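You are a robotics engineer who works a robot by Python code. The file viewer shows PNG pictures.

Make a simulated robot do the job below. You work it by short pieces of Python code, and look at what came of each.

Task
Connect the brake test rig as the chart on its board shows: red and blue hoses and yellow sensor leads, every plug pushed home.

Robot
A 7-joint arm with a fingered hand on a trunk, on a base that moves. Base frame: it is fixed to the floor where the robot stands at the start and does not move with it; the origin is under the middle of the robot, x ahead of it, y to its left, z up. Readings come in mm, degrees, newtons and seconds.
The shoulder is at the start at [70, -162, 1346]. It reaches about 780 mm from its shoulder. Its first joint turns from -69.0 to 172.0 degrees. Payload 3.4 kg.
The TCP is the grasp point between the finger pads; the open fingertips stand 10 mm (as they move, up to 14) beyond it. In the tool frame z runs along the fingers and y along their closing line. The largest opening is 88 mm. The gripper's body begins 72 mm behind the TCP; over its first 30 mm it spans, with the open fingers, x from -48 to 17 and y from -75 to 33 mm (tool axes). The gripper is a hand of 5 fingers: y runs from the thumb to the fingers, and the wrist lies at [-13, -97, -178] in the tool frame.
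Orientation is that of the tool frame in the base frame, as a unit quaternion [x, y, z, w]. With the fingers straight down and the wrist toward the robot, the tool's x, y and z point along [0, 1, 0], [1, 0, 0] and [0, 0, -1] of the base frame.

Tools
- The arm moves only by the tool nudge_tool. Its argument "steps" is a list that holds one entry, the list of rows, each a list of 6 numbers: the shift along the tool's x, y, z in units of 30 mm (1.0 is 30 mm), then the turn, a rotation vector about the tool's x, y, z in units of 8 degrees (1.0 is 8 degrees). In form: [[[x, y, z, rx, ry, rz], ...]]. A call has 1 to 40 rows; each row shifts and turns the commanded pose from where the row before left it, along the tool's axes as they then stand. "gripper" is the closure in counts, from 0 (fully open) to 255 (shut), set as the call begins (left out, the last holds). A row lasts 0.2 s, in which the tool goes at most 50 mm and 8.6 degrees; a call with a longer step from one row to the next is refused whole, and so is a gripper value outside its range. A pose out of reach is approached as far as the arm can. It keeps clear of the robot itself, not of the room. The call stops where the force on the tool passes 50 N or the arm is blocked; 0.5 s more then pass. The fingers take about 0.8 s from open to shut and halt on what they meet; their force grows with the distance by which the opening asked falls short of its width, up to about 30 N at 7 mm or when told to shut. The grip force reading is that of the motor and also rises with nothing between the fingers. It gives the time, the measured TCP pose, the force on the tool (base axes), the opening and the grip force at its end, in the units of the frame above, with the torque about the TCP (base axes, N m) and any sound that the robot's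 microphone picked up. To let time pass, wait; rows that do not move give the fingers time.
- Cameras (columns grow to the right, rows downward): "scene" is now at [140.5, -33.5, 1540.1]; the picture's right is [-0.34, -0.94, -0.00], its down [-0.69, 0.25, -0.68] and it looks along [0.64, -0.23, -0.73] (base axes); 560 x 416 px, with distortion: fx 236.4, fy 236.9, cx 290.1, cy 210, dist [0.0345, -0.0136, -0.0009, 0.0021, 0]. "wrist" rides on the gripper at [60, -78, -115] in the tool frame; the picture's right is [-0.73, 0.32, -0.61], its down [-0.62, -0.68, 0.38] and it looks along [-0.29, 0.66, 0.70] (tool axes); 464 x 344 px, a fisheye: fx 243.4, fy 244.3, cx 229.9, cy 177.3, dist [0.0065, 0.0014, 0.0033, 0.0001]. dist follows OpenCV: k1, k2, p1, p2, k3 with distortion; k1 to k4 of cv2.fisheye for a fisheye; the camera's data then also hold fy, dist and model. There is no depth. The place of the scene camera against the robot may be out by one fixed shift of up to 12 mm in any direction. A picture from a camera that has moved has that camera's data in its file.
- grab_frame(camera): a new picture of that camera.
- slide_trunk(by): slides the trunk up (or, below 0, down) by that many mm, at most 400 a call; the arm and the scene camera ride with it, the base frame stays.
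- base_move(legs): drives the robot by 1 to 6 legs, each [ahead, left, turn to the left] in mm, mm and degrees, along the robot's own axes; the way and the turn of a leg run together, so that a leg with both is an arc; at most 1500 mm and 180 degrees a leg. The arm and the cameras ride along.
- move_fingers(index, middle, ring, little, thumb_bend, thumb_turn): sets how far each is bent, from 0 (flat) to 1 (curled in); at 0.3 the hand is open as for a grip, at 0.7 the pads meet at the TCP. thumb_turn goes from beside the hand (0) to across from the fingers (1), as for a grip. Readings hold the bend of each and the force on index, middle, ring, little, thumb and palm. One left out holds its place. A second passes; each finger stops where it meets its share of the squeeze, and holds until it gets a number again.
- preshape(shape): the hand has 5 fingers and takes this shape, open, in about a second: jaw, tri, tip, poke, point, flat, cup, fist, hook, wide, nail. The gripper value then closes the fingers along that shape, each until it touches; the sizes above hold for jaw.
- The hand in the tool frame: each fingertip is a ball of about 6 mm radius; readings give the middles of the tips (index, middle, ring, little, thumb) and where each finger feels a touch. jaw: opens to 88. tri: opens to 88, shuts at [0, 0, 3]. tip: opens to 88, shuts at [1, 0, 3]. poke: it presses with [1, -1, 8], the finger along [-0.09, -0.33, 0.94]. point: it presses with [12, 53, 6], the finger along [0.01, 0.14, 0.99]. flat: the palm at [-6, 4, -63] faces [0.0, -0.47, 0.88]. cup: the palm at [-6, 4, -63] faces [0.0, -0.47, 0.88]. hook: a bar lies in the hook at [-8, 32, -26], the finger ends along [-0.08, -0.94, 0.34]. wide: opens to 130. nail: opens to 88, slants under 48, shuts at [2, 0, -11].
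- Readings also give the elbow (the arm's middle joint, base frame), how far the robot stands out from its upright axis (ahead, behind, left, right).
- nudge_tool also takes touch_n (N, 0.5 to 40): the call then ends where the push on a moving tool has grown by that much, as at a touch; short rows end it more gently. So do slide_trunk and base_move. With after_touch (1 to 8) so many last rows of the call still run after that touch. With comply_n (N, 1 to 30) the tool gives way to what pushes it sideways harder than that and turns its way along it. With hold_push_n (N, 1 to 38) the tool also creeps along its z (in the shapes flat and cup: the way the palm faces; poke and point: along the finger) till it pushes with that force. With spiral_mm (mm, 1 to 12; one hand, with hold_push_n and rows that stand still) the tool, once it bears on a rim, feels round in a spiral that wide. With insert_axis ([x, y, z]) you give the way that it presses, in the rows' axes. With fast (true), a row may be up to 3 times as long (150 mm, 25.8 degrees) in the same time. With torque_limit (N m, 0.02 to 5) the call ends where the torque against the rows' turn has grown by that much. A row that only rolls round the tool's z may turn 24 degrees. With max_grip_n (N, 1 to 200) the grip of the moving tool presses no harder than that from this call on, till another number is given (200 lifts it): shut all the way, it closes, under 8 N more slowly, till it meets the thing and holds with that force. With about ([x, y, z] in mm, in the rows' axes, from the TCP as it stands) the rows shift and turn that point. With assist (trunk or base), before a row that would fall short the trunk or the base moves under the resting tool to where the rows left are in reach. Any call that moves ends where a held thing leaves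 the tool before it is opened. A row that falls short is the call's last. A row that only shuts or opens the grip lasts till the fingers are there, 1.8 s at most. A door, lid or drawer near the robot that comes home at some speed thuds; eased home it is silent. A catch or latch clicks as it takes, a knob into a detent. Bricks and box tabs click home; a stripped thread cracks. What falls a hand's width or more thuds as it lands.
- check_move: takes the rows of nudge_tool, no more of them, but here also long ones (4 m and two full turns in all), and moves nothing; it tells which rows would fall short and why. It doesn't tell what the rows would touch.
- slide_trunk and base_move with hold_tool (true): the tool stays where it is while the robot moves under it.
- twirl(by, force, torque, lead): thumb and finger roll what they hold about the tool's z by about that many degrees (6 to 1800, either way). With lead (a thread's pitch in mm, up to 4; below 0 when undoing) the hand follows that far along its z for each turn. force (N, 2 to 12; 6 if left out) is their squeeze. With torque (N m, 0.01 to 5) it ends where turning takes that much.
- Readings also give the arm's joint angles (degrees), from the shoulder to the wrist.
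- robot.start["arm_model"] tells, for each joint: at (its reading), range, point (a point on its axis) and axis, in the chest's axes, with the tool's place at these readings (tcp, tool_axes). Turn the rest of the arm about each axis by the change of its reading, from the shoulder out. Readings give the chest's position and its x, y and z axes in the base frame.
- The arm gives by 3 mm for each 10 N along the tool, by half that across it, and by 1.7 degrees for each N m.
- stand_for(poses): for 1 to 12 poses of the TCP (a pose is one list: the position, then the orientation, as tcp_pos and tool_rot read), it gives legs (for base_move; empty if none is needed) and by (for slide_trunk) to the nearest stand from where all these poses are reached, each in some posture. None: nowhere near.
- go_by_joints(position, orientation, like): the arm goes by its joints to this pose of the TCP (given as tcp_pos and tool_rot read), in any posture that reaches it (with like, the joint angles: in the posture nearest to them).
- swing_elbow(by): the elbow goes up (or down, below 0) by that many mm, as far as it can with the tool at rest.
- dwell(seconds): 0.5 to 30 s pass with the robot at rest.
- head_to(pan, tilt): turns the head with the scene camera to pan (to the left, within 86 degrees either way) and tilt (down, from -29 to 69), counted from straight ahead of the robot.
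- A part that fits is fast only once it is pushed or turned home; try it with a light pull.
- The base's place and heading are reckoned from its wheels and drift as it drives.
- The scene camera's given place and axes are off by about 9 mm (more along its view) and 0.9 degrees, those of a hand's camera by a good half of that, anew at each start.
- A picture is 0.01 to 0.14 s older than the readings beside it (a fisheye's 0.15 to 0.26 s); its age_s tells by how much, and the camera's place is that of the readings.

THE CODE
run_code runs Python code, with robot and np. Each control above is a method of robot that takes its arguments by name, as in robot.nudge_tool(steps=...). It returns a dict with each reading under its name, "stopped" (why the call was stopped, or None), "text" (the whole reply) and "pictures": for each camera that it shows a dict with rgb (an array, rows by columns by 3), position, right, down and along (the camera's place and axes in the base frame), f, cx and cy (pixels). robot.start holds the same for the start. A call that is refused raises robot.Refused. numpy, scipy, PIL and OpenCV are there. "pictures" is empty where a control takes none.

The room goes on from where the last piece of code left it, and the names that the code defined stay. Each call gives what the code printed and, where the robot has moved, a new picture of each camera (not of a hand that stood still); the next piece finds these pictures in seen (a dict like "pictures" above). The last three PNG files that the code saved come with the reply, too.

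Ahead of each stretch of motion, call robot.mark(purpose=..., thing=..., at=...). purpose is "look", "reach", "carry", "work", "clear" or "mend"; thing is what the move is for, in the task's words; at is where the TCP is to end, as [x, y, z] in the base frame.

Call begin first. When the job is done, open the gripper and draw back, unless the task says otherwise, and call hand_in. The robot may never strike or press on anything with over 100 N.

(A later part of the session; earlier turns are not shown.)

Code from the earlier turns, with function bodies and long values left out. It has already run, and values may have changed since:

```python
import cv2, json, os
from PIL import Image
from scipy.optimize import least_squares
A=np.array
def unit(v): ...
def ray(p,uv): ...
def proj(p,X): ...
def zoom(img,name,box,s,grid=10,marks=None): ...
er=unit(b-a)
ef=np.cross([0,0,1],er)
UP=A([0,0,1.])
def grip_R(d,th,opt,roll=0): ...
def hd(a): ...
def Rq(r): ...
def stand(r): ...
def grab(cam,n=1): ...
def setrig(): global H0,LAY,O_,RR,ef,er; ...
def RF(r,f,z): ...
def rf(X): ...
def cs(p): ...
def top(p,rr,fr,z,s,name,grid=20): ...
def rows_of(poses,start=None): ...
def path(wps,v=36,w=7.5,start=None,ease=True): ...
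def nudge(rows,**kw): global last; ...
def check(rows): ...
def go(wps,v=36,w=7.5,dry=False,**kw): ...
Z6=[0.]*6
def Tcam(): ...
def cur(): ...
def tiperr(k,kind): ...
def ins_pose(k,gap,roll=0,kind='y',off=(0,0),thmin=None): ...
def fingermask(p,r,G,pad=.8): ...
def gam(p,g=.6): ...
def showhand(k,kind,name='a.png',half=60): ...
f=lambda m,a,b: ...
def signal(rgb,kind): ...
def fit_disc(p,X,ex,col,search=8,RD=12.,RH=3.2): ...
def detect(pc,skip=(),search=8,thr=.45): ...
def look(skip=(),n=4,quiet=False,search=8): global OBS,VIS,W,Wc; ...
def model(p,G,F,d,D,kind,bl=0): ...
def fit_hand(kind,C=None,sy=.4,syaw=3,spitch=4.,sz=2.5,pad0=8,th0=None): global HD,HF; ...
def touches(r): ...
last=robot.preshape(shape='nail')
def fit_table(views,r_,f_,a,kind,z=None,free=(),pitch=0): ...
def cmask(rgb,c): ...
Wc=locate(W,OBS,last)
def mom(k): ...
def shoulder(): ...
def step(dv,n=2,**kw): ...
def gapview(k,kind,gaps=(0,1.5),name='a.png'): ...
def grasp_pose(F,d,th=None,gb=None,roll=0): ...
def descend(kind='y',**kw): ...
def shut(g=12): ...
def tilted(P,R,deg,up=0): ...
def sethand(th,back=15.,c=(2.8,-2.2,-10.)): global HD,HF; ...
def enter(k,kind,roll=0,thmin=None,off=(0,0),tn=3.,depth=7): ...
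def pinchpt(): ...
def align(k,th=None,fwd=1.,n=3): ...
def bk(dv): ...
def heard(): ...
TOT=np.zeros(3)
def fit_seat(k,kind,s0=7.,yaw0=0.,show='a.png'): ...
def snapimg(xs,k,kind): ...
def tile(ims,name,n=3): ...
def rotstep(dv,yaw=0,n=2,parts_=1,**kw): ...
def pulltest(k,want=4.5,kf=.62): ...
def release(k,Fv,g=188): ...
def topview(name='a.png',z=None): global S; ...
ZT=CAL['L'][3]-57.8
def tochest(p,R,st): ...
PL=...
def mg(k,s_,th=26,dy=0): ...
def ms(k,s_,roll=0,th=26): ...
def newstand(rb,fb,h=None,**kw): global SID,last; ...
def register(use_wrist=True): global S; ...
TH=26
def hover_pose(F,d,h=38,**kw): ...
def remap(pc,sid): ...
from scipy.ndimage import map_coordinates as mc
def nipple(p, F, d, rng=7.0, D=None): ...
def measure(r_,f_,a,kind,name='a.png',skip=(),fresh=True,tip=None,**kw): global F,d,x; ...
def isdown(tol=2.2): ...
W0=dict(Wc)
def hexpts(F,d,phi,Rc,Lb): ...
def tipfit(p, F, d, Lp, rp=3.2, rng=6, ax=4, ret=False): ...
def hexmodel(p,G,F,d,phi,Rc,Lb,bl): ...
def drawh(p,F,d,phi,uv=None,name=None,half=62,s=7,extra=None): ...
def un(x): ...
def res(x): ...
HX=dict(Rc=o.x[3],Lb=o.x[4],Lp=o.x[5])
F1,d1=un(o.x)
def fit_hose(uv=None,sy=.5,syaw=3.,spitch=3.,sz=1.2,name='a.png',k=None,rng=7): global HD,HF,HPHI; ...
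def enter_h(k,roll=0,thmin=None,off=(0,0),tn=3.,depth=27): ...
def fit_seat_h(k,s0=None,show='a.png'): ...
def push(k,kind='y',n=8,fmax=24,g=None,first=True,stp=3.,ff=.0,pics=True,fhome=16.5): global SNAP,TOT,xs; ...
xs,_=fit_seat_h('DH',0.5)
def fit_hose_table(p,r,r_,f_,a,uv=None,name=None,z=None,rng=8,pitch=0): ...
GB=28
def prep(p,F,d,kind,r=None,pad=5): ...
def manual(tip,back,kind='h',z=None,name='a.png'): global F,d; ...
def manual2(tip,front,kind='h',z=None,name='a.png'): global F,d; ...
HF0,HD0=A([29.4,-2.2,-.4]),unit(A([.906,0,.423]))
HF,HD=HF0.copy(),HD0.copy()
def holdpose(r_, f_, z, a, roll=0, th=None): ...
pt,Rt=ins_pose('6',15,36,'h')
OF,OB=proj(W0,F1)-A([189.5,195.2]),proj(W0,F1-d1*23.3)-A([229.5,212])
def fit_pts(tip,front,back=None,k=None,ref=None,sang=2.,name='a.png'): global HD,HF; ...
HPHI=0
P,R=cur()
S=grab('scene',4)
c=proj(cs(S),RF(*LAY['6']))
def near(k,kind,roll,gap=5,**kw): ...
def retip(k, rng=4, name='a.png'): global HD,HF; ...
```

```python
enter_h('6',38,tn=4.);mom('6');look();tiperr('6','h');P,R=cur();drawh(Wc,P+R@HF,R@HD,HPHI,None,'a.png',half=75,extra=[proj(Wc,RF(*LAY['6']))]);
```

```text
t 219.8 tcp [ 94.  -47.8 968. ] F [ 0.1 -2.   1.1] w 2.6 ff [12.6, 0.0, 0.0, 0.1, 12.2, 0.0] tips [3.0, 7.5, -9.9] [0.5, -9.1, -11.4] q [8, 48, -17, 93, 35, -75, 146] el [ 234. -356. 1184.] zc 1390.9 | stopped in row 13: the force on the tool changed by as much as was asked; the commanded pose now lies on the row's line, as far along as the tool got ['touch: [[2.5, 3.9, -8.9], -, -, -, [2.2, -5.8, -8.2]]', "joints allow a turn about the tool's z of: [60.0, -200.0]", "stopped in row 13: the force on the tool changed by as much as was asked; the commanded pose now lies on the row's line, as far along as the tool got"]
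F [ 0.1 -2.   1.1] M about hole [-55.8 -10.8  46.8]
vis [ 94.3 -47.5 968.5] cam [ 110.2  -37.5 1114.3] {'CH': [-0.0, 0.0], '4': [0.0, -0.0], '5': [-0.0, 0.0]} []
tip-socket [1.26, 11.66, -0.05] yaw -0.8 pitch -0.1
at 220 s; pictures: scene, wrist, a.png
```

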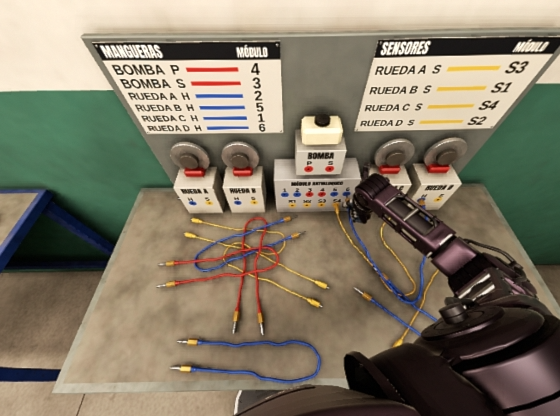

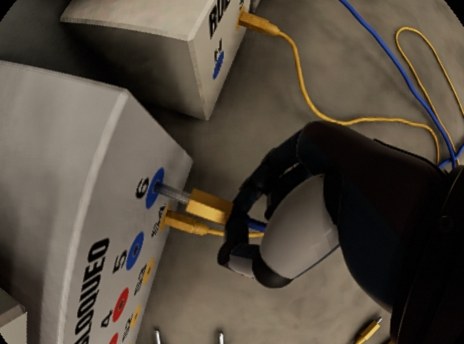

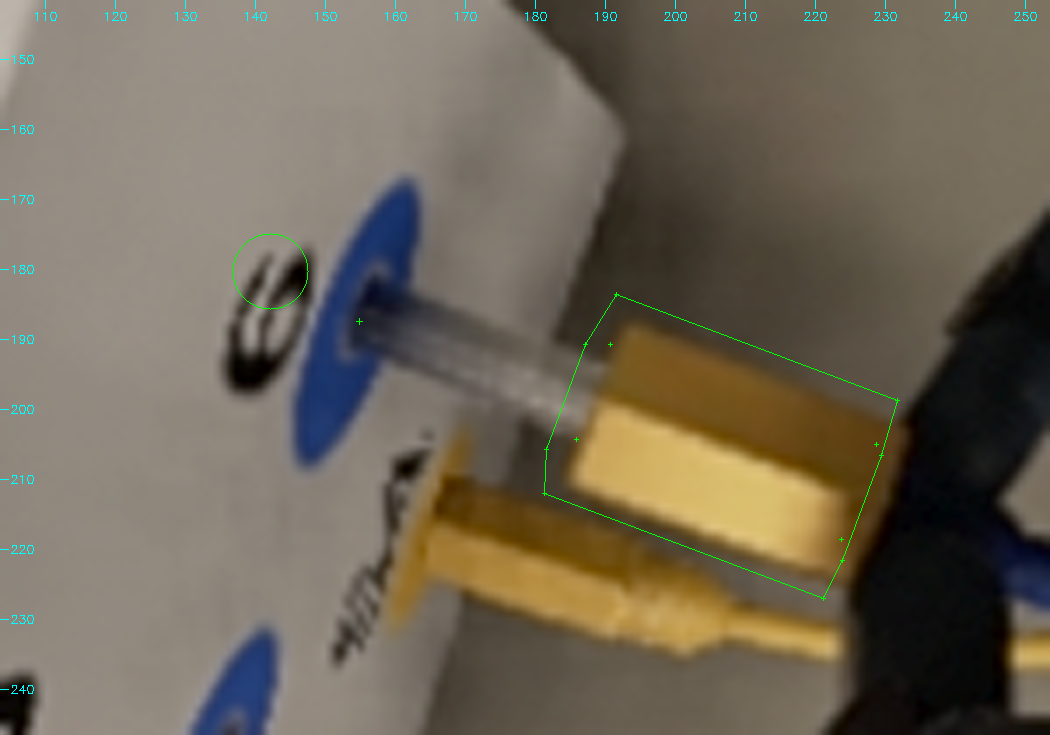

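```python
def briefF(r): print('t',r['time_s'],'tcp',rf(r['tcp_pos']),'w',r['width'],'ff',r['finger forces'][0],r['finger forces'][4],r['stopped'] or '',heard() or '',end=' | ')
def push(k,kind='y',n=10,fmax=24,g=None,first=True,stp=3.,ff=.0,pics=True,fhome=14.):
    global TOT,SNAP,xs,last
    if first: TOT=np.zeros(3);SNAP=False
    Fv,M=mom(k);ims=[]
    for i in range(n):
        s_=stp[min(i,len(stp)-1)] if isinstance(stp,(list,tuple)) else stp
        if SNAP: s_=min(s_,3.)
        ym=-Rq(last)[:,1];dv=ef*s_+ym*ff*s_/3+er*np.clip(M[2]/110,-1.2,1.2)-UP*np.clip(M[0]/110,-1.,1.)
        kw=dict(gripper=255,max_grip_n=g) if(i==0 and g) else {}
        last=robot.nudge_tool(steps=[[bk(dv),Z6,Z6]],**kw);briefF(last);TOT+=dv;Fv,M=mom(k);was=SNAP
        if pics:
            look(n=2,quiet=True)
            if kind=='h': xs,im=fit_seat_h(k,None,None)
            else: xs=fit_seat(k,kind,xs[0],0,None);im=snapimg(xs,k,kind)
            ims.append(im)
        if heard(): SNAP=True
        if last['stopped'] or -Fv[1]>fmax or (SNAP and -Fv[1]>fhome and was) or np.hypot(M[0],M[2])>300: break
    print('snap',SNAP,'commanded',TOT@RR)
    if pics: tile(ims[-6:],'a.png')
push('6','h',g=18,stp=[5,5,4.5,4,4,3.5])
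```

```text
F [ 0.1 -2.   1.1] M about hole [-54.4 -11.2  46.1]
t 220.6 tcp [ 94.8 -47.  966.9] w 2.6 ff 19.6 15.9   | F [-0.1 -8.7  0.5] M about hole [-84.7 -26.5  -0.1]
seat: out 21.0 yaw 0.5 lat 0.2 grip back 28.7 phi 22
t 221.3 tcp [ 95.3 -46.3 968.5] w 3.0 ff 28.4 16.8   | F [  0.5 -15.5   0.1] M about hole [-105.    36.8  -21.4]
seat: out 19.8 yaw 1.5 lat 0.5 grip back 28.5 phi -31
t 222.0 tcp [ 94.4 -39.6 970.1] w 3.4 ff 26.7 19.2   | F [  0.7 -12.9   2.7] M about hole [-209.3    6.6  -11. ]
seat: out 13.2 yaw 0.9 lat 0.5 grip back 28.7 phi 22
t 222.7 tcp [ 94.7 -38.3 970.3] w 3.4 ff 28.9 18.8   | F [  0.2 -16.1   1.7] M about hole [-173.8   -8.8  -34.3]
seat: out 11.1 yaw 0.9 lat 0.5 grip back 28.7 phi 23
t 223.4 tcp [ 95.  -30.8 971.8] w 3.1 ff 25.9 17.7   | F [ -0.4 -11.5   0.4] M about hole [-106.7    6.2  -87. ]
seat: out 5.5 yaw 2.1 lat -2.5 grip back 27.8 phi -5
t 224.1 tcp [ 93.7 -27.3 971.3] w 3.0 ff 25.9 16.9  snap | F [  0.7 -10.3  -1. ] M about hole [-74.9  19.6   4.6]
seat: out 1.0 yaw 0.8 lat 0.3 grip back 28.5 phi 23
t 224.8 tcp [ 93.4 -27.1 971.7] w 3.2 ff 29.7 16.2   | F [  1.7 -14.5  -1.8] M about hole [-52.3 -24.4  37.2]
seat: out 0.8 yaw 1.0 lat 0.2 grip back 28.5 phi 23
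snap True commanded [-0.9 29.   5.9]
at 225 s; pictures: scene, wrist, a.png
```

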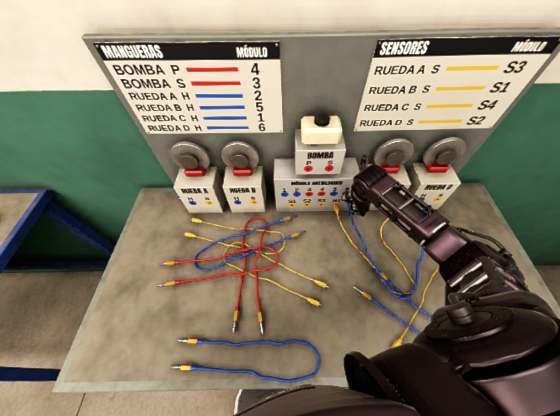

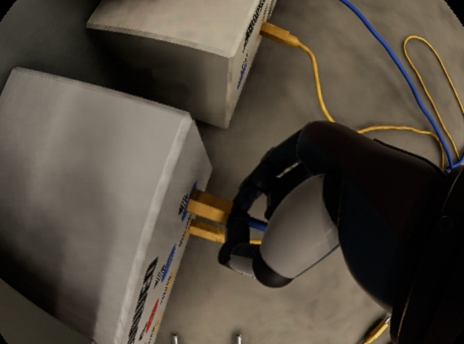

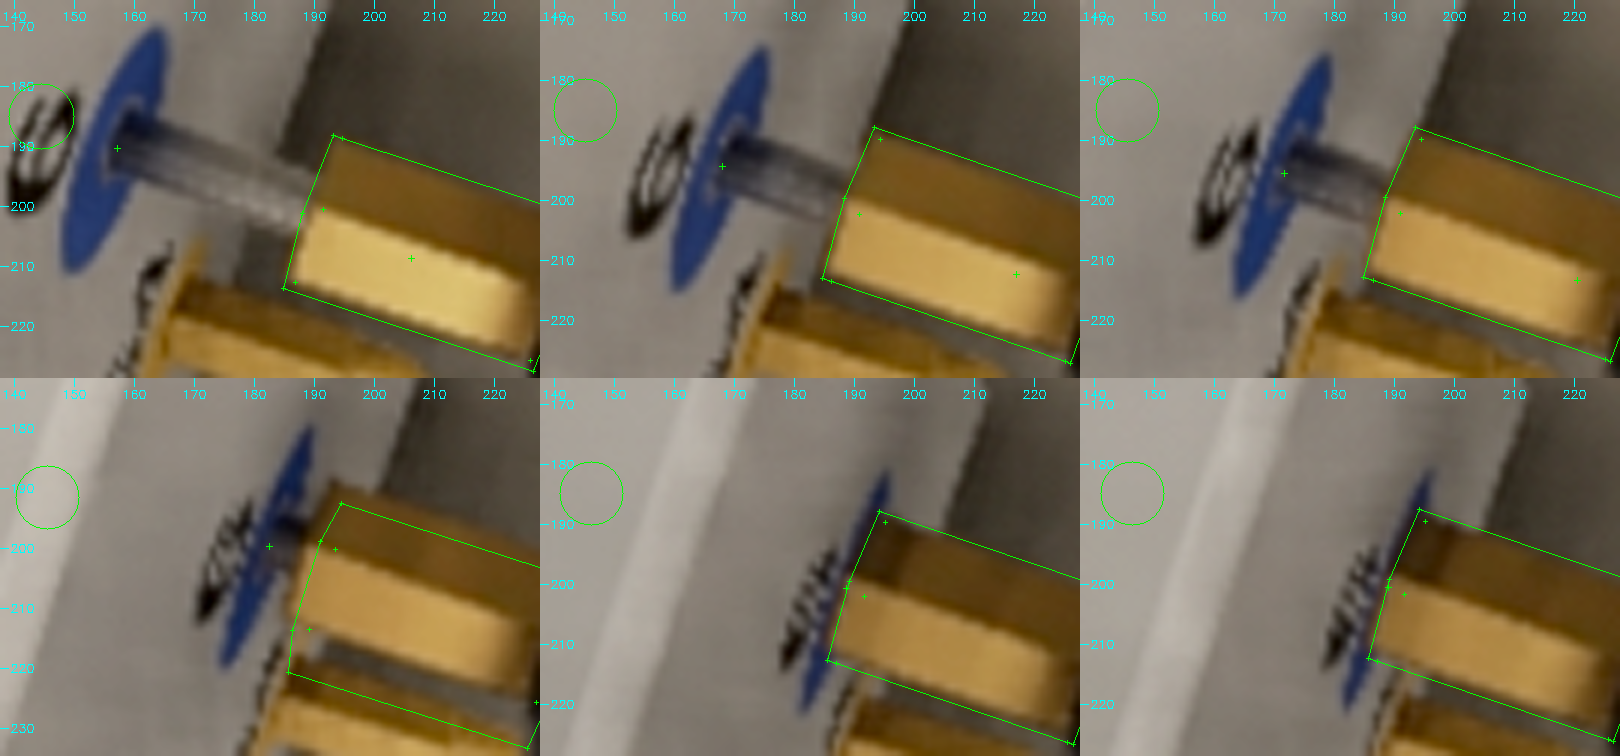

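```python
def pulltest(k,want=4.,kf=.7,lf=.3):
    Fv,M=mom(k);back=(-Fv[1]+want)*kf;lat=-(TOT-ef*(TOT@ef))*lf
    robot.mark(purpose='work',thing='light pull on the plug in '+k,at=cur()[0].tolist())
    nudge([bk((-ef*back+lat)*w) for w in(.35,.35,.2,.1)]+[Z6]*2);return mom(k)[0]
Fv=pulltest('6');look(n=3);xs,_=fit_seat_h('6',0.5)
S=grab('scene',3);top(gam(cs(S),.85),(-60,560),(-520,20),ZT+5,2,'c.png',50);
```

```text
F [  1.7 -14.5  -1.8] M about hole [-46.1 -21.5  19.9]
t 226.1 tcp [ 94.4 -28.7 972.3] F [1.6 5.3 1.4] w 2.7 ff [17.6, 0.0, 0.0, 0.1, 16.4, 0.0] tips [3.0, 7.5, -9.9] [1.6, -9.1, -10.7] q [12, 48, -19, 90, 36, -75, 145] el [ 225. -341. 1187.] zc 1390.4 | None ['mean force: [4.29, -4.12, 0.87]', 'touch: [[4.0, 4.5, -6.8], -, -, -, [3.2, -6.5, -7.9]]', "joints allow a turn about the tool's z of: [100.0, -190.0]"]
F [1.9 5.4 1.1] M about hole [-85.4  14.9  50.3]
vis [ 94.5 -28.1 972.7] cam [ 110.   -18.1 1118.5] {'CH': [-0.0, 0.0], '4': [0.1, -0.0], '5': [-0.0, 0.0]} []
seat: out 0.8 yaw 0.2 lat 0.4 grip back 29.9 phi 23
at 226 s; pictures: scene, wrist, a.png, c.png
```

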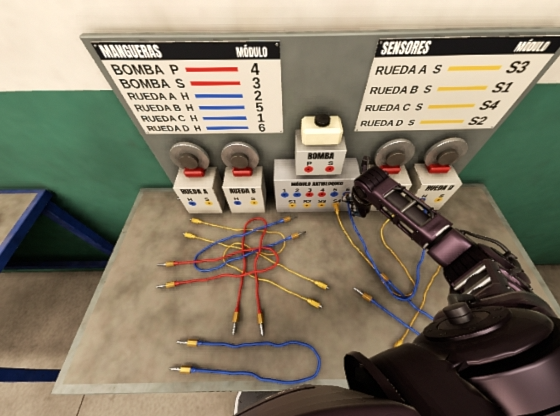

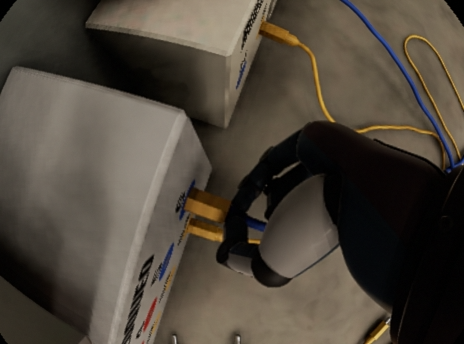

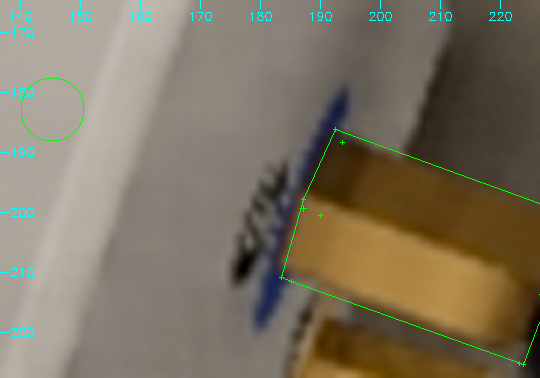

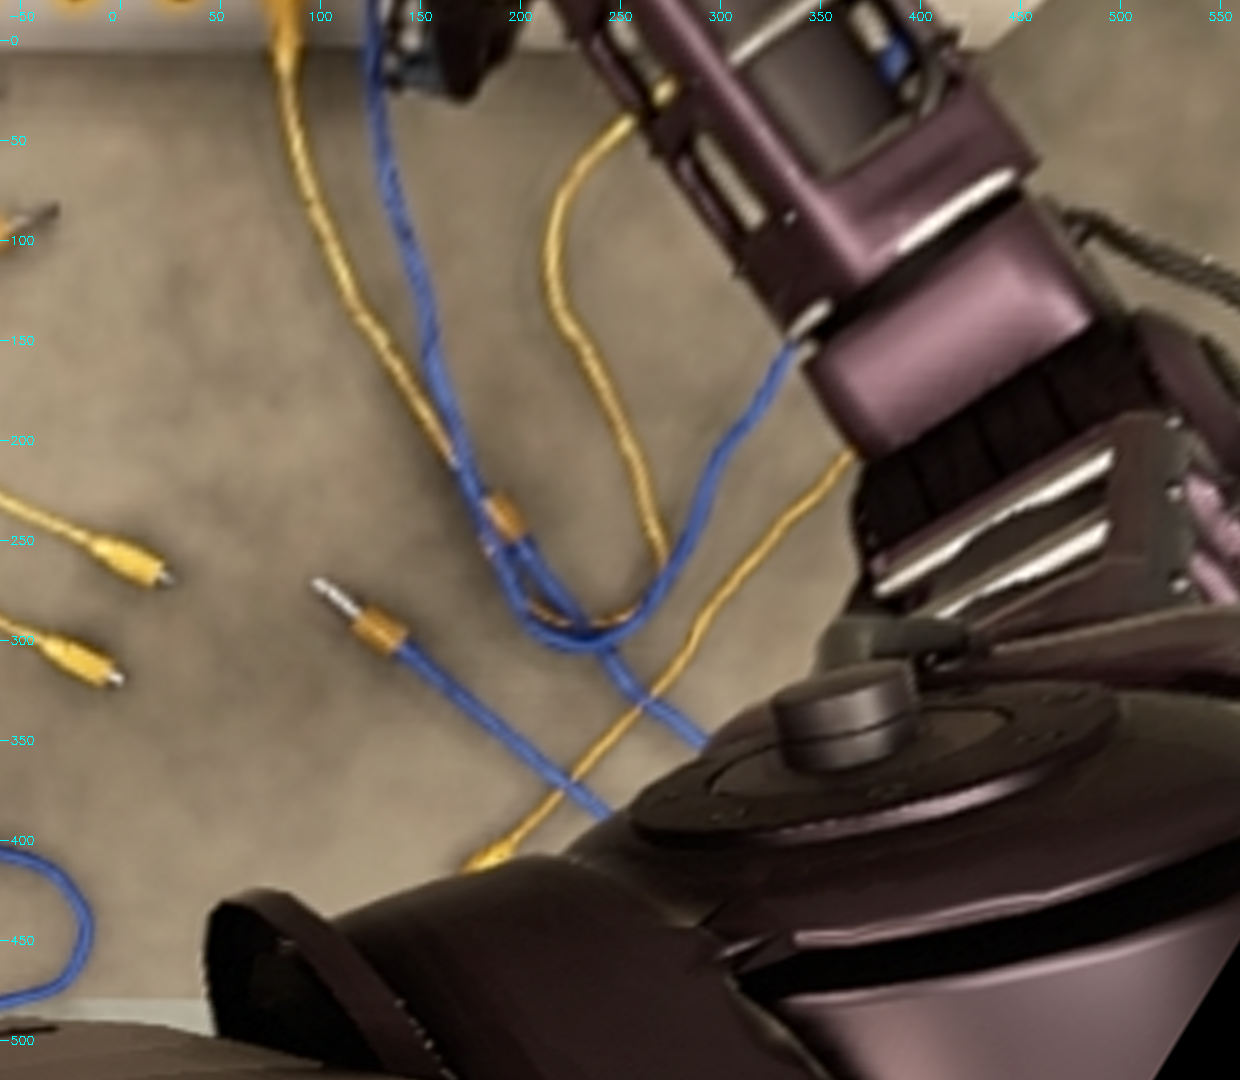

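```python
def strip(k,name='a.png'):
    Xs=RF(*LAY[k]);v=unit((Wc['position']-Xs)*1-ef*((Wc['position']-Xs)@ef));n=np.cross(ef,v);ang=np.degrees(np.arcsin(-unit(Wc['position']-Xs)@ef))
    I=(Wc['rgb']/255.)**2.2;ss=np.arange(-6,6,.1);out=[]
    for o in(-10.5,-5,-2.5,0,2.5,5,10.5):
        U=proj(Wc,Xs+n*o-ss[:,None]*ef);out.append(np.stack([mc(I[...,c],U[:,::-1].T,order=3) for c in range(3)],1))
    import matplotlib;matplotlib.use('Agg');import matplotlib.pyplot as plt
    fig,ax=plt.subplots(1,7,figsize=(18,4),sharey=True)
    for a,o,p in zip(ax,(-10.5,-5,-2.5,0,2.5,5,10.5),out):
        for c in range(3): a.plot(ss,p[:,c].clip(0)**(1/2.2),'rgb'[c])
        a.axvline(-np.sqrt(max(144-o*o,0))*np.tan(np.radians(ang)),c='k');a.axvline(-np.sqrt(max(56-o*o,0))*np.tan(np.radians(ang)),c='y');a.set_title(str(o));a.grid()
    plt.tight_layout();plt.savefig(name);plt.close();print('view angle',ang)
try: strip('6')
except Exception as e: print(e)
c=proj(Wc,RF(*LAY['6']));zoom(gam(Wc,.7)['rgb'],'b.png',[c[0]-25,c[1]-25,c[0]+25,c[1]+45],12);
```

```text
No module named 'matplotlib'
at 226 s; pictures: b.png
```

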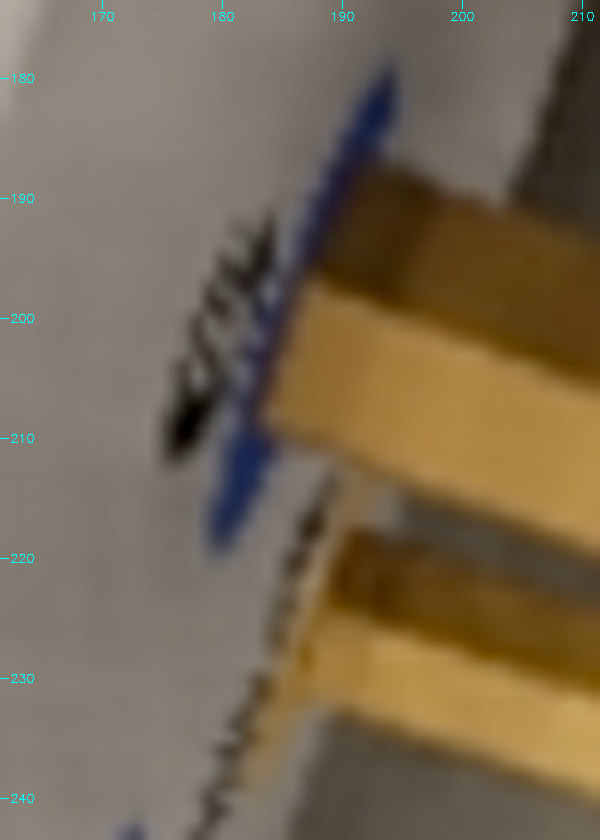

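```python
PL['B4b']=(186,-228,28);PL['B4a']=(120,-287,50);st=stand(last);print([(k,mg(k,st)) for k in('B4a','B4b','Y4a','Y4b')])
F=RF(186,-228,ZT+8);d=hd(28);gp,Rg=grasp_pose(F,d);hp=gp+UP*48-d*6-Rg[:,1]*16
P,R=cur();up=unit(-R[:,2]+ef*(R[:,2]@ef))
wps=[(P+up*26-ef*14,R),holdpose(135,-110,1005,6,24),holdpose(165,-195,975,20,8),(hp,Rg)]
go(wps,v=32,w=7,dry=True)
release('6',Fv,188)
robot.mark(purpose='reach',thing='blue hose for C H',at=gp.tolist())
go(wps,v=32,w=7);look()
Image.fromarray(cv2.resize(gam(Wc,.7)['rgb'],None,fx=2.5,fy=2.5,interpolation=cv2.INTER_CUBIC)).save('a.png')
top(gam(Wc,.7),(80,320),(-350,-150),ZT+5,4,'b.png',20);
```

```text
[('B4a', 22), ('B4b', 33), ('Y4a', 18), ('Y4b', 14)]
CHECK 10 every row is in reach

t 227.0 tcp [ 93.4 -30.1 970.5] F [ 0.5 -0.7  0.5] w 24.2 ff [0.0, 0.0, 0.0, 0.0, 0.0, 0.0] tips [2.1, 19.7, -9.9] [1.5, -18.8, -10.7] q [12, 48, -19, 89, 36, -75, 145] el [ 225. -341. 1187.] zc 1391.6 | None ["joints allow a turn about the tool's z of: [100.0, -180.0]"]
t 230.4 tcp [ 186.4 -260.7  927.5] F [-0.2 -0.7  0.5] w 24.1 ff [0.0, 0.0, 0.0, 0.0, 0.0, 0.0] tips [2.1, 17.7, -9.6] [1.0, -18.5, -11.8] q [-45, 53, -13, 119, -22, -68, 151] el [ 313. -509. 1236.] zc 1392.3 | None ["joints allow a turn about the tool's z of: [30.0, -160.0]"]
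vis [ 185.3 -261.9  927.3] cam [ 116.4 -293.7 1053.2] {'CH': [0.2, -0.1], 'DS': [-0.3, 0.0]} []
at 230 s; pictures: scene, wrist, a.png, b.png
```

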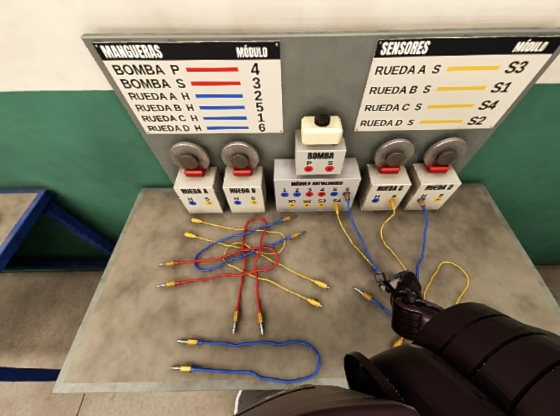

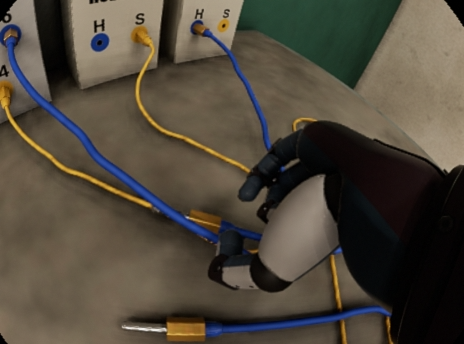

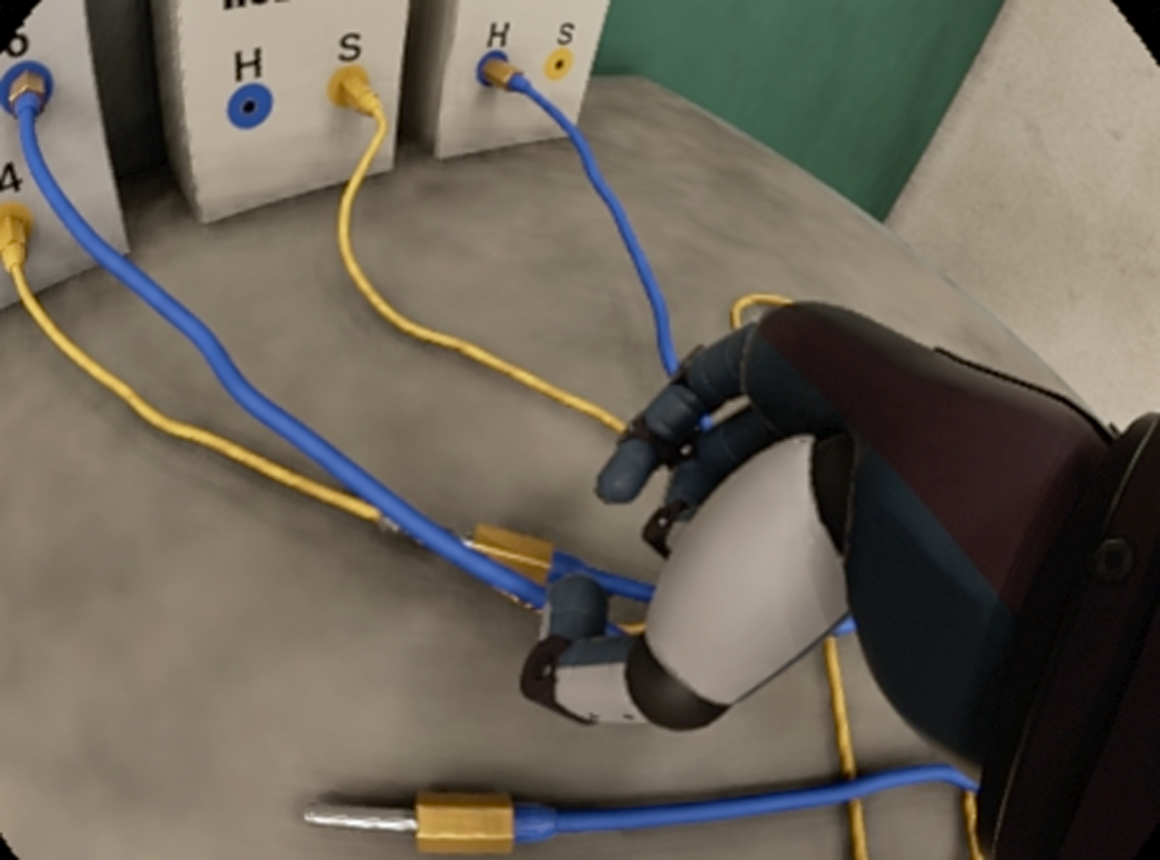

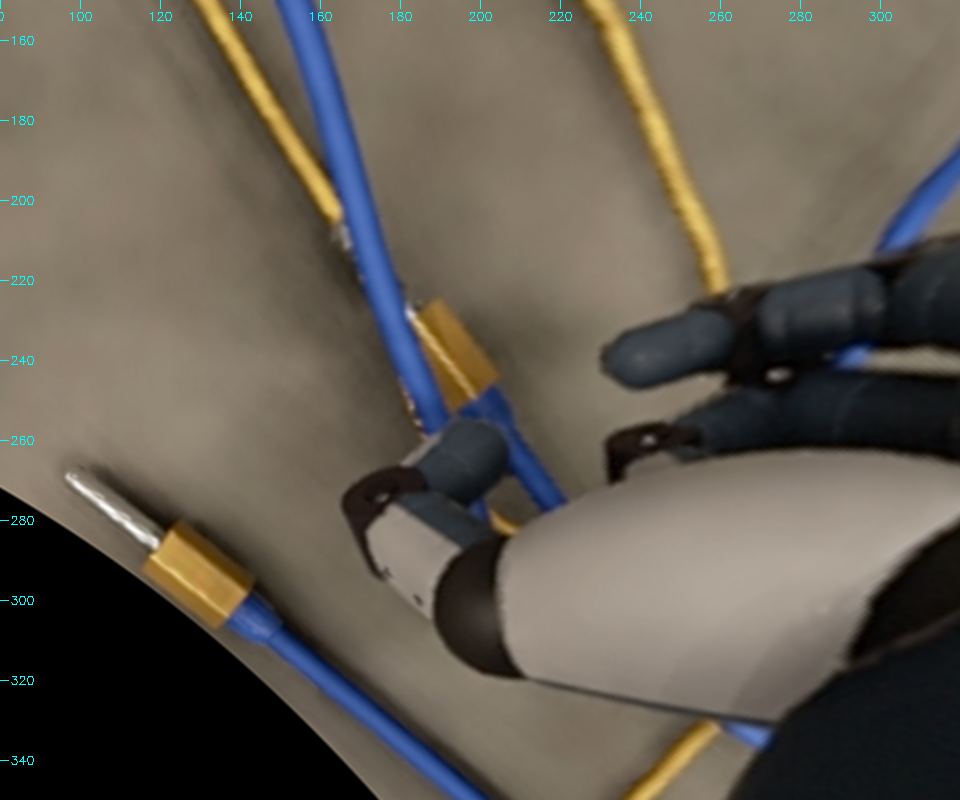

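```python
Fb,db=RF(186.5,-229,ZT+7.5),hd(32)
gp,Rg=holdpose(195.5-4,-277-2,ZT+10,27);P,R=cur()
robot.mark(purpose='reach',thing='D H hose that lies over the next plug',at=gp.tolist())
ps=path([(gp+UP*24,Rg)],v=14,w=4,ease=False)+[(gp+UP*h,Rg) for h in(16,10,5,2,0)]
rows=rows_of(ps);t=check(rows);print(t[:30])
nudge(rows,gripper=203,touch_n=3);look(quiet=True);P,R=cur();print('tips',rf(P+R@A(last['fingertips'][0])),rf(P+R@A(last['fingertips'][4])))
zoom(gam(Wc,.6)['rgb'],'a.png',[100,140,330,344],4.5);
```

```text
every row is in reach
fingerti
t 233.4 tcp [ 191.6 -275.2  880.9] F [ 0.3 -0.1  3.1] w 18.0 ff [0.1, 0.0, 0.0, 0.0, 0.0, 0.1] tips [1.3, 14.8, -10.4] [2.3, -16.5, -10.8] q [-43, 43, -14, 109, -29, -61, 150] el [ 286. -537. 1202.] zc 1391.6 | stopped in row 7: the force on the tool changed by as much as was asked; the commanded pose now lies on the row's line, as far along as the tool got ["joints allow a turn about the tool's z of: [60.0, -170.0]", "stopped in row 7: the force on the tool changed by as much as was asked; the commanded pose now lies on the row's line, as far along as the tool got"]
tips [ 206.  -271.   890.8] [ 177.8 -284.7  891.3]
at 233 s; pictures: scene, wrist, a.png
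```

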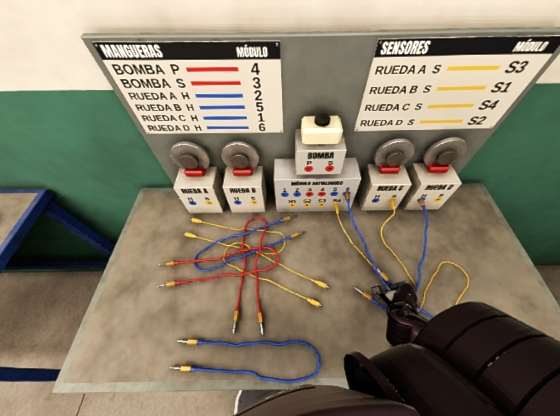

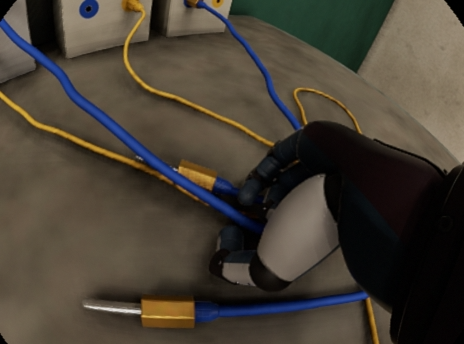

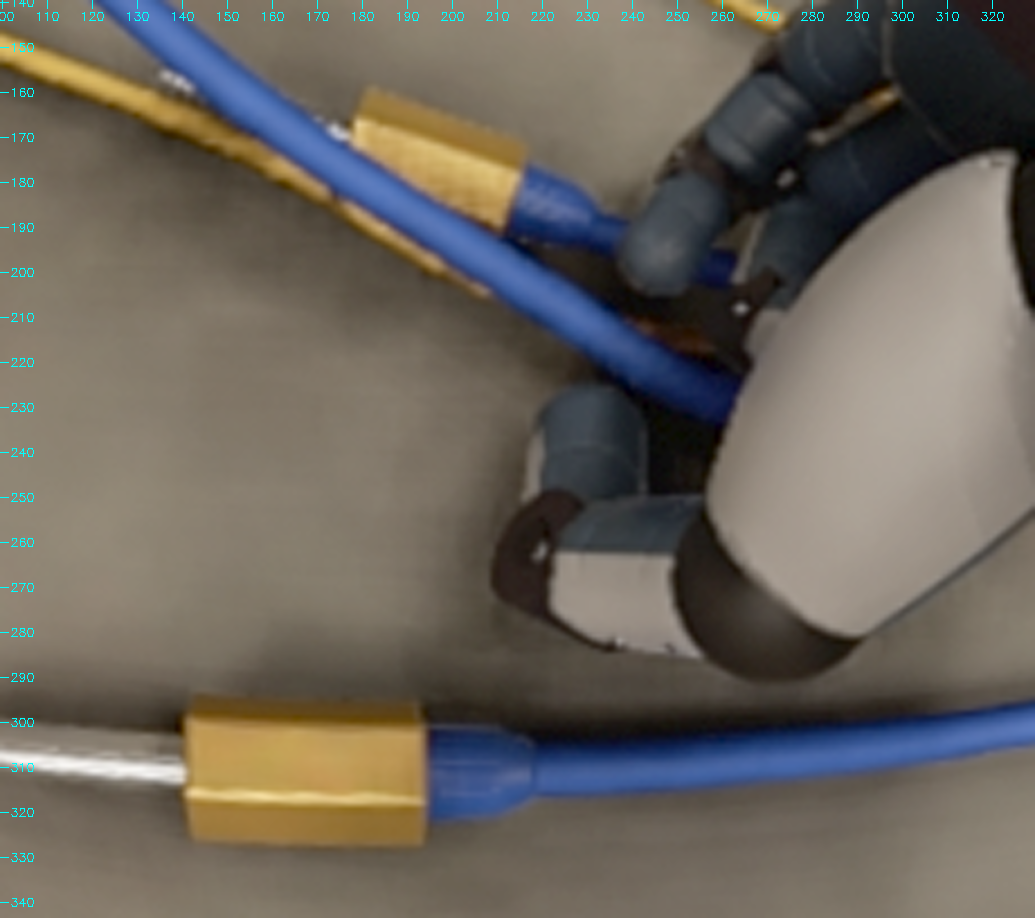

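```python
nudge([Z6]*2,gripper=255,max_grip_n=7)
look(quiet=True);zoom(gam(Wc,.6)['rgb'],'a.png',[130,140,330,300],4.5);
```

```text
t 235.2 tcp [ 191.8 -275.5  882.4] F [-0.1  0.9  2.3] w 0.2 ff [0.1, 0.0, 0.1, 0.0, 0.0, 0.0] tips [6.5, 1.7, -9.9] [1.8, -11.9, -11.6] q [-43, 43, -14, 109, -29, -61, 150] el [ 286. -537. 1202.] zc 1391.6 | None ['mean force: [0.45, -0.74, 2.19]', "joints allow a turn about the tool's z of: [60.0, -170.0]"]
at 235 s; pictures: scene, wrist, a.png
```

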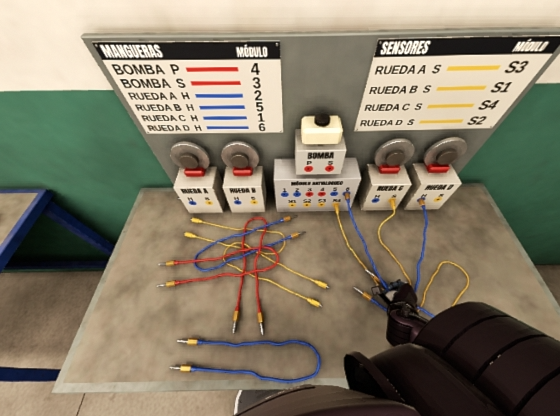

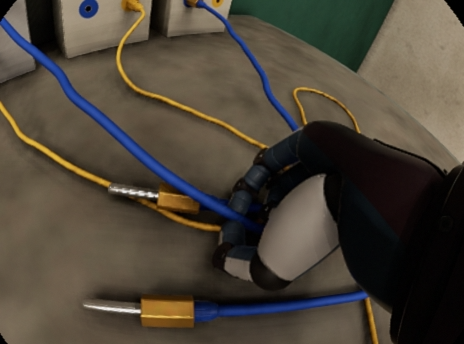

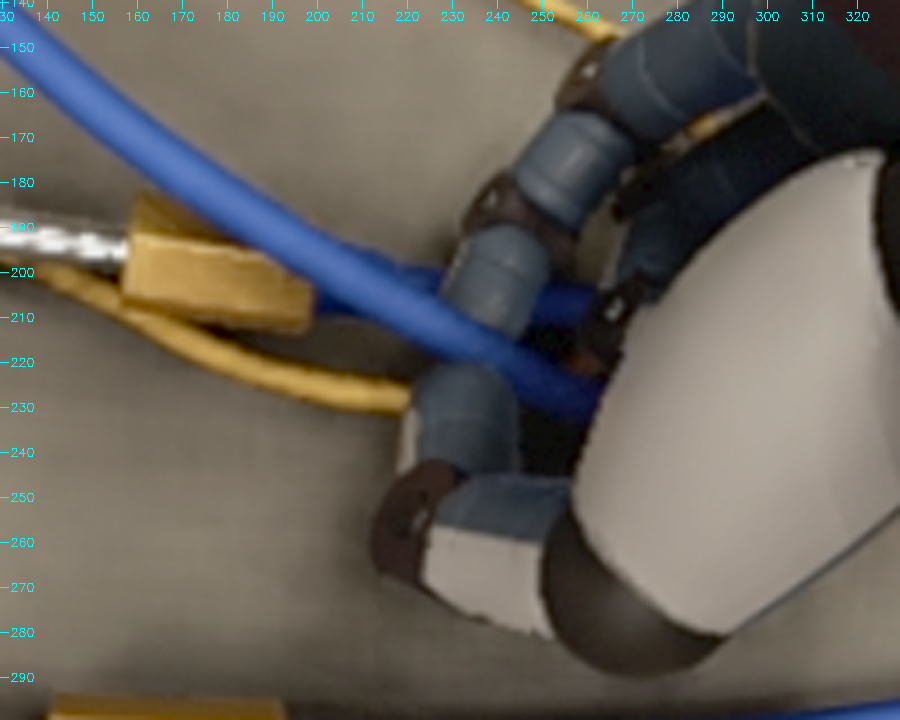

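```python
manual2((113.,191.),(158.,196.),name=None);P,R=cur()
tgt=holdpose(250,-232,ZT+17,27)
robot.mark(purpose='carry',thing='D H hose, out of the way',at=tgt[0].tolist())
go([(P+UP*22,R),holdpose(222,-256,ZT+40,27),holdpose(247,-235,ZT+30,27),tgt],v=16,w=4)
nudge([Z6],gripper=190);look(quiet=True)
top(gam(Wc,.7),(100,340),(-350,-150),ZT+5,4,'b.png',20);
```

```text
manual [ 164.1 -239.9  888.1] heading 49.6 len 27.1
t 237.4 tcp [ 247.4 -228.2  888.4] F [-0.9 -0.1 -1.4] w 0.1 ff [0.0, 0.1, 0.1, 0.0, 0.1, 0.0] tips [6.5, 1.7, -9.9] [1.8, -11.9, -11.6] q [-42, 51, -8, 102, -20, -52, 150] el [ 305. -507. 1226.] zc 1392.9 | None ["joints allow a turn about the tool's z of: [90.0, -50.0]"]
t 238.4 tcp [ 247.2 -228.1  888.5] F [-0.6 -0.2  0. ] w 24.2 ff [0.0, 0.0, 0.0, 0.0, 0.0, 0.1] tips [2.1, 18.1, -10.2] [0.9, -20.3, -11.1] q [-42, 51, -8, 102, -20, -52, 150] el [ 305. -507. 1226.] zc 1392.9 | None ['mean force: [-0.18, 0.28, -0.5]', "joints allow a turn about the tool's z of: [90.0, -50.0]"]
at 238 s; pictures: scene, wrist, b.png
```

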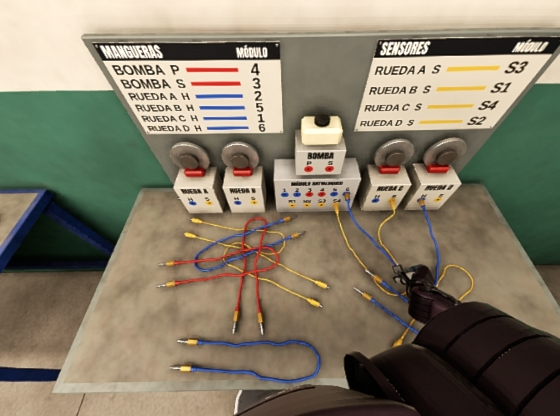

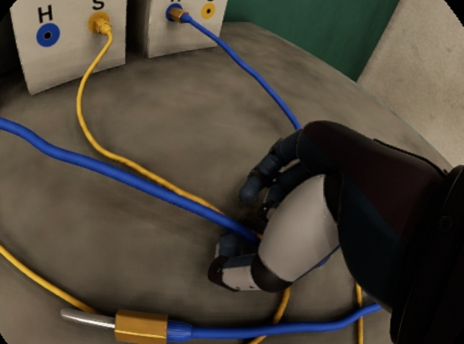

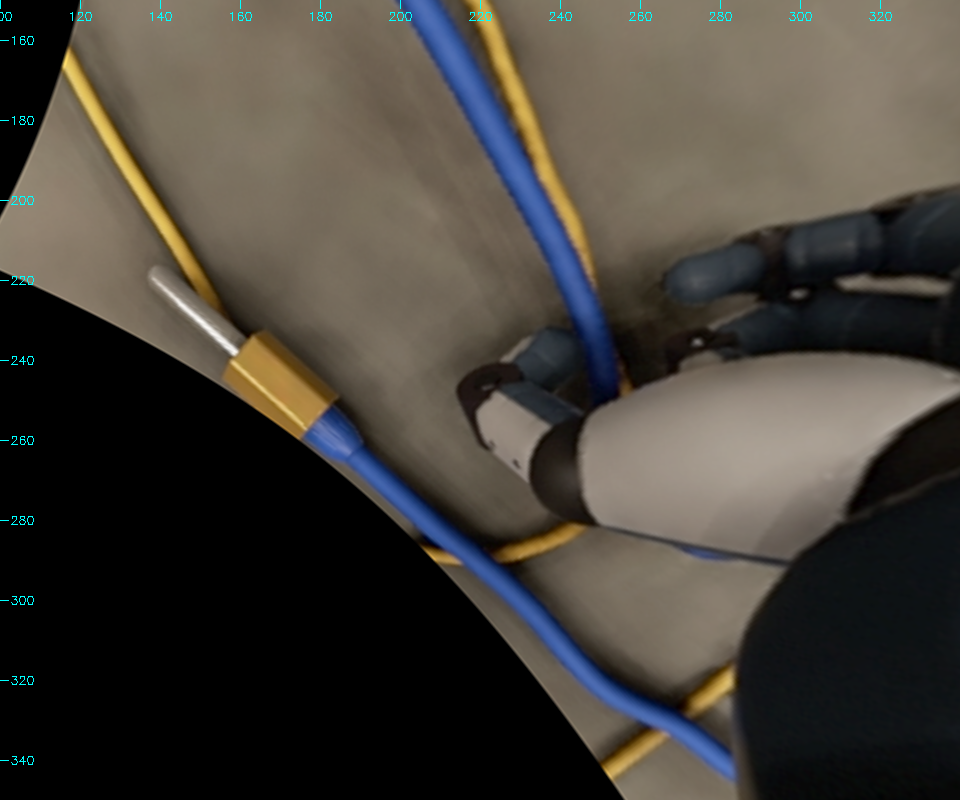

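```python
P,R=cur();F=RF(161,-239,ZT+7.3);d=hd(42);gp,Rg=grasp_pose(F,d);hp=gp+UP*30-d*6-Rg[:,1]*10
robot.mark(purpose='reach',thing='blue hose plug for C H',at=gp.tolist())
go([(P-R[:,1]*8+UP*1,R),(P-R[:,1]*11+UP*20,R),(hp+UP*8+Rg[:,1]*25,Rg),(hp,Rg)],v=16,w=5);look()
F,d,x=fit_hose_table(Wc,last,161,-239,42,name='a.png');P,R=cur();print('grip point in tool',R.T@(F-d*GB-P),R.T@d*100)
top(gam(Wc,.7),(100,300),(-350,-190),ZT+5,5,'b.png',20);
```

```text
t 240.3 tcp [ 174.7 -267.5  907.3] F [ 0.2  0.4 -0.5] w 22.2 ff [0.0, 0.0, 0.0, 0.0, 0.0, 0.0] tips [1.6, 17.3, -10.1] [1.5, -17.7, -12.1] q [-48, 51, -12, 114, -30, -54, 145] el [ 311. -524. 1239.] zc 1392.7 | None ["joints allow a turn about the tool's z of: [70.0, -150.0]"]
vis [ 175.9 -265.6  908.7] cam [ 115.3 -314.  1033.5] {'CH': [-0.1, -0.0], 'DS': [0.2, 0.0], 'S3': [-0.1, 0.1]} []
hose plug [159.84, -240.06, 42.7, 0.54, -22.04] uv [150.9 196.9] tip res [-1.  -0.5]
grip point in tool [-7.4  5.4 19.4] [90.1 -1.5 43.4]
at 240 s; pictures: scene, wrist, a.png, b.png
```

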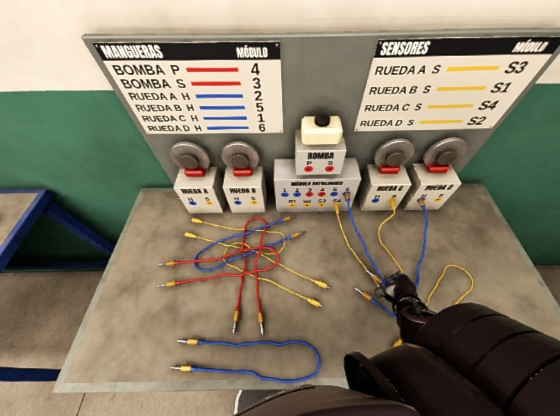

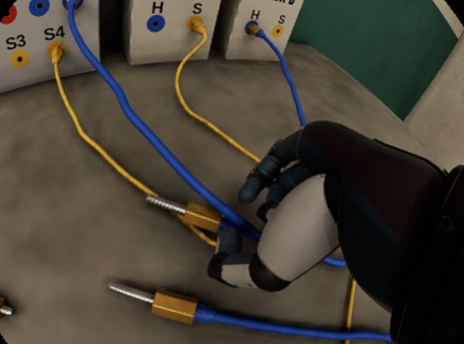

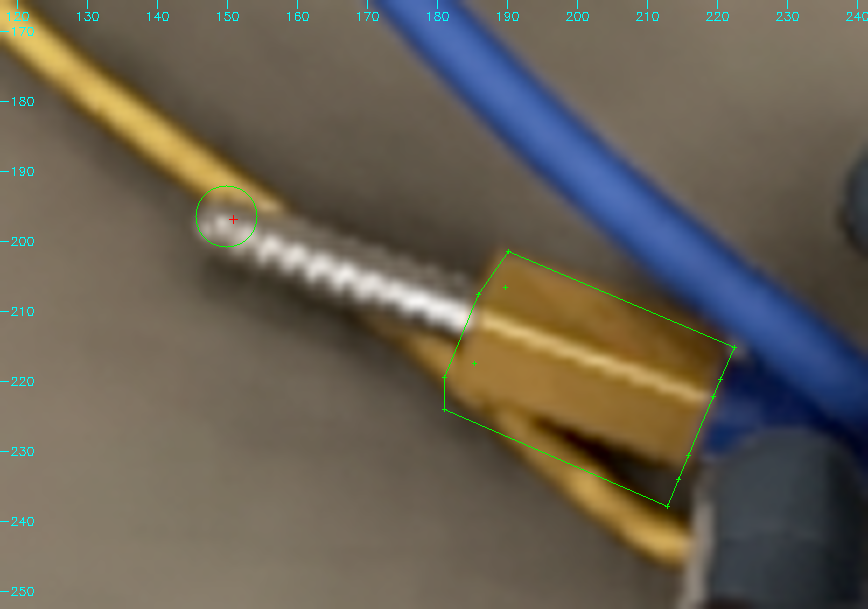

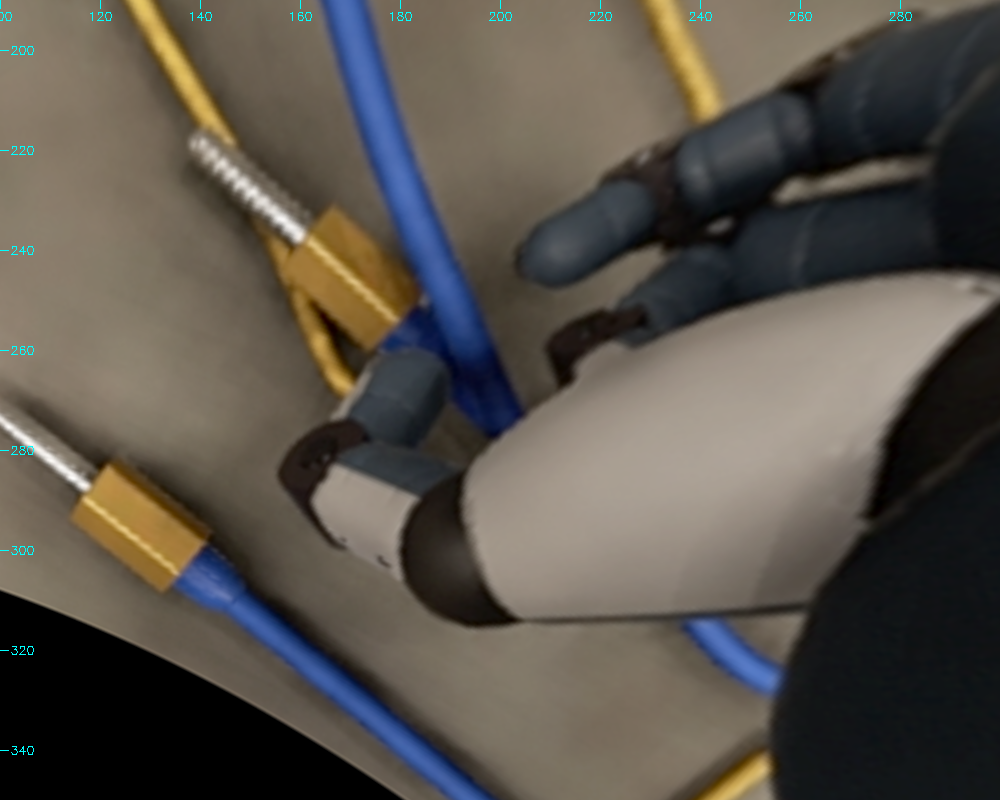

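```python
manual2((150.3,197.5),(185.2,211.5),name='a.png')
def idxpose(yi,h,roll,sep=19.):
    Rg=grip_R(d,TH,'A',roll);yv=np.cross(d,UP);c=F-d*(GB+.5);c=A([c[0],c[1],ZT+h])+yv*yi;return c-Rg@A([1.8,sep,-10.2]),Rg
ps=path([idxpose(0,28,7)],v=9,w=4,ease=False)+[idxpose(*a) for a in[(-1,23,7),(1,21,7),(4.5,20,6),(8,18,5),(11.5,14.5,4),(13.5,11,2),(15,8,1),(16,6.3,0),(16.5,4.5,0),(16.5,3,0)]]
rows=rows_of(ps);t=check(rows);print(len(rows),t[:30])
nudge(rows,gripper=184,touch_n=3.5);print(isdown());drawh(Wc,F,d,0,None,'b.png',half=100,s=5);
```

```text
manual [ 160.  -239.1  888.1] heading 45.7 len 26.9
13 every row is in reach
fingerti
t 242.6 tcp [ 170.8 -267.9  889.9] F [ 0.1 -0.2  0.3] w 24.7 ff [0.9, 0.1, 0.1, 0.0, 0.0, 0.0] tips [1.0, 18.2, -9.1] [1.5, -19.0, -12.0] q [-46, 53, -14, 110, -27, -46, 146] el [ 316. -509. 1238.] zc 1392.1 | stopped in row 9: the force on the tool changed by as much as was asked; the commanded pose now lies on the row's line, as far along as the tool got ['touch: [[-0.7, 19.7, -4.7], -, -, -, -]', "joints allow a turn about the tool's z of: [90.0, -30.0]", "stopped in row 9: the force on the tool changed by as much as was asked; the commanded pose now lies on the row's line, as far along as the tool got"]
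tips over bench 20.5 grip point in tool [-0.2 14.3  1.5]
False
at 243 s; pictures: scene, wrist, a.png, b.png
```

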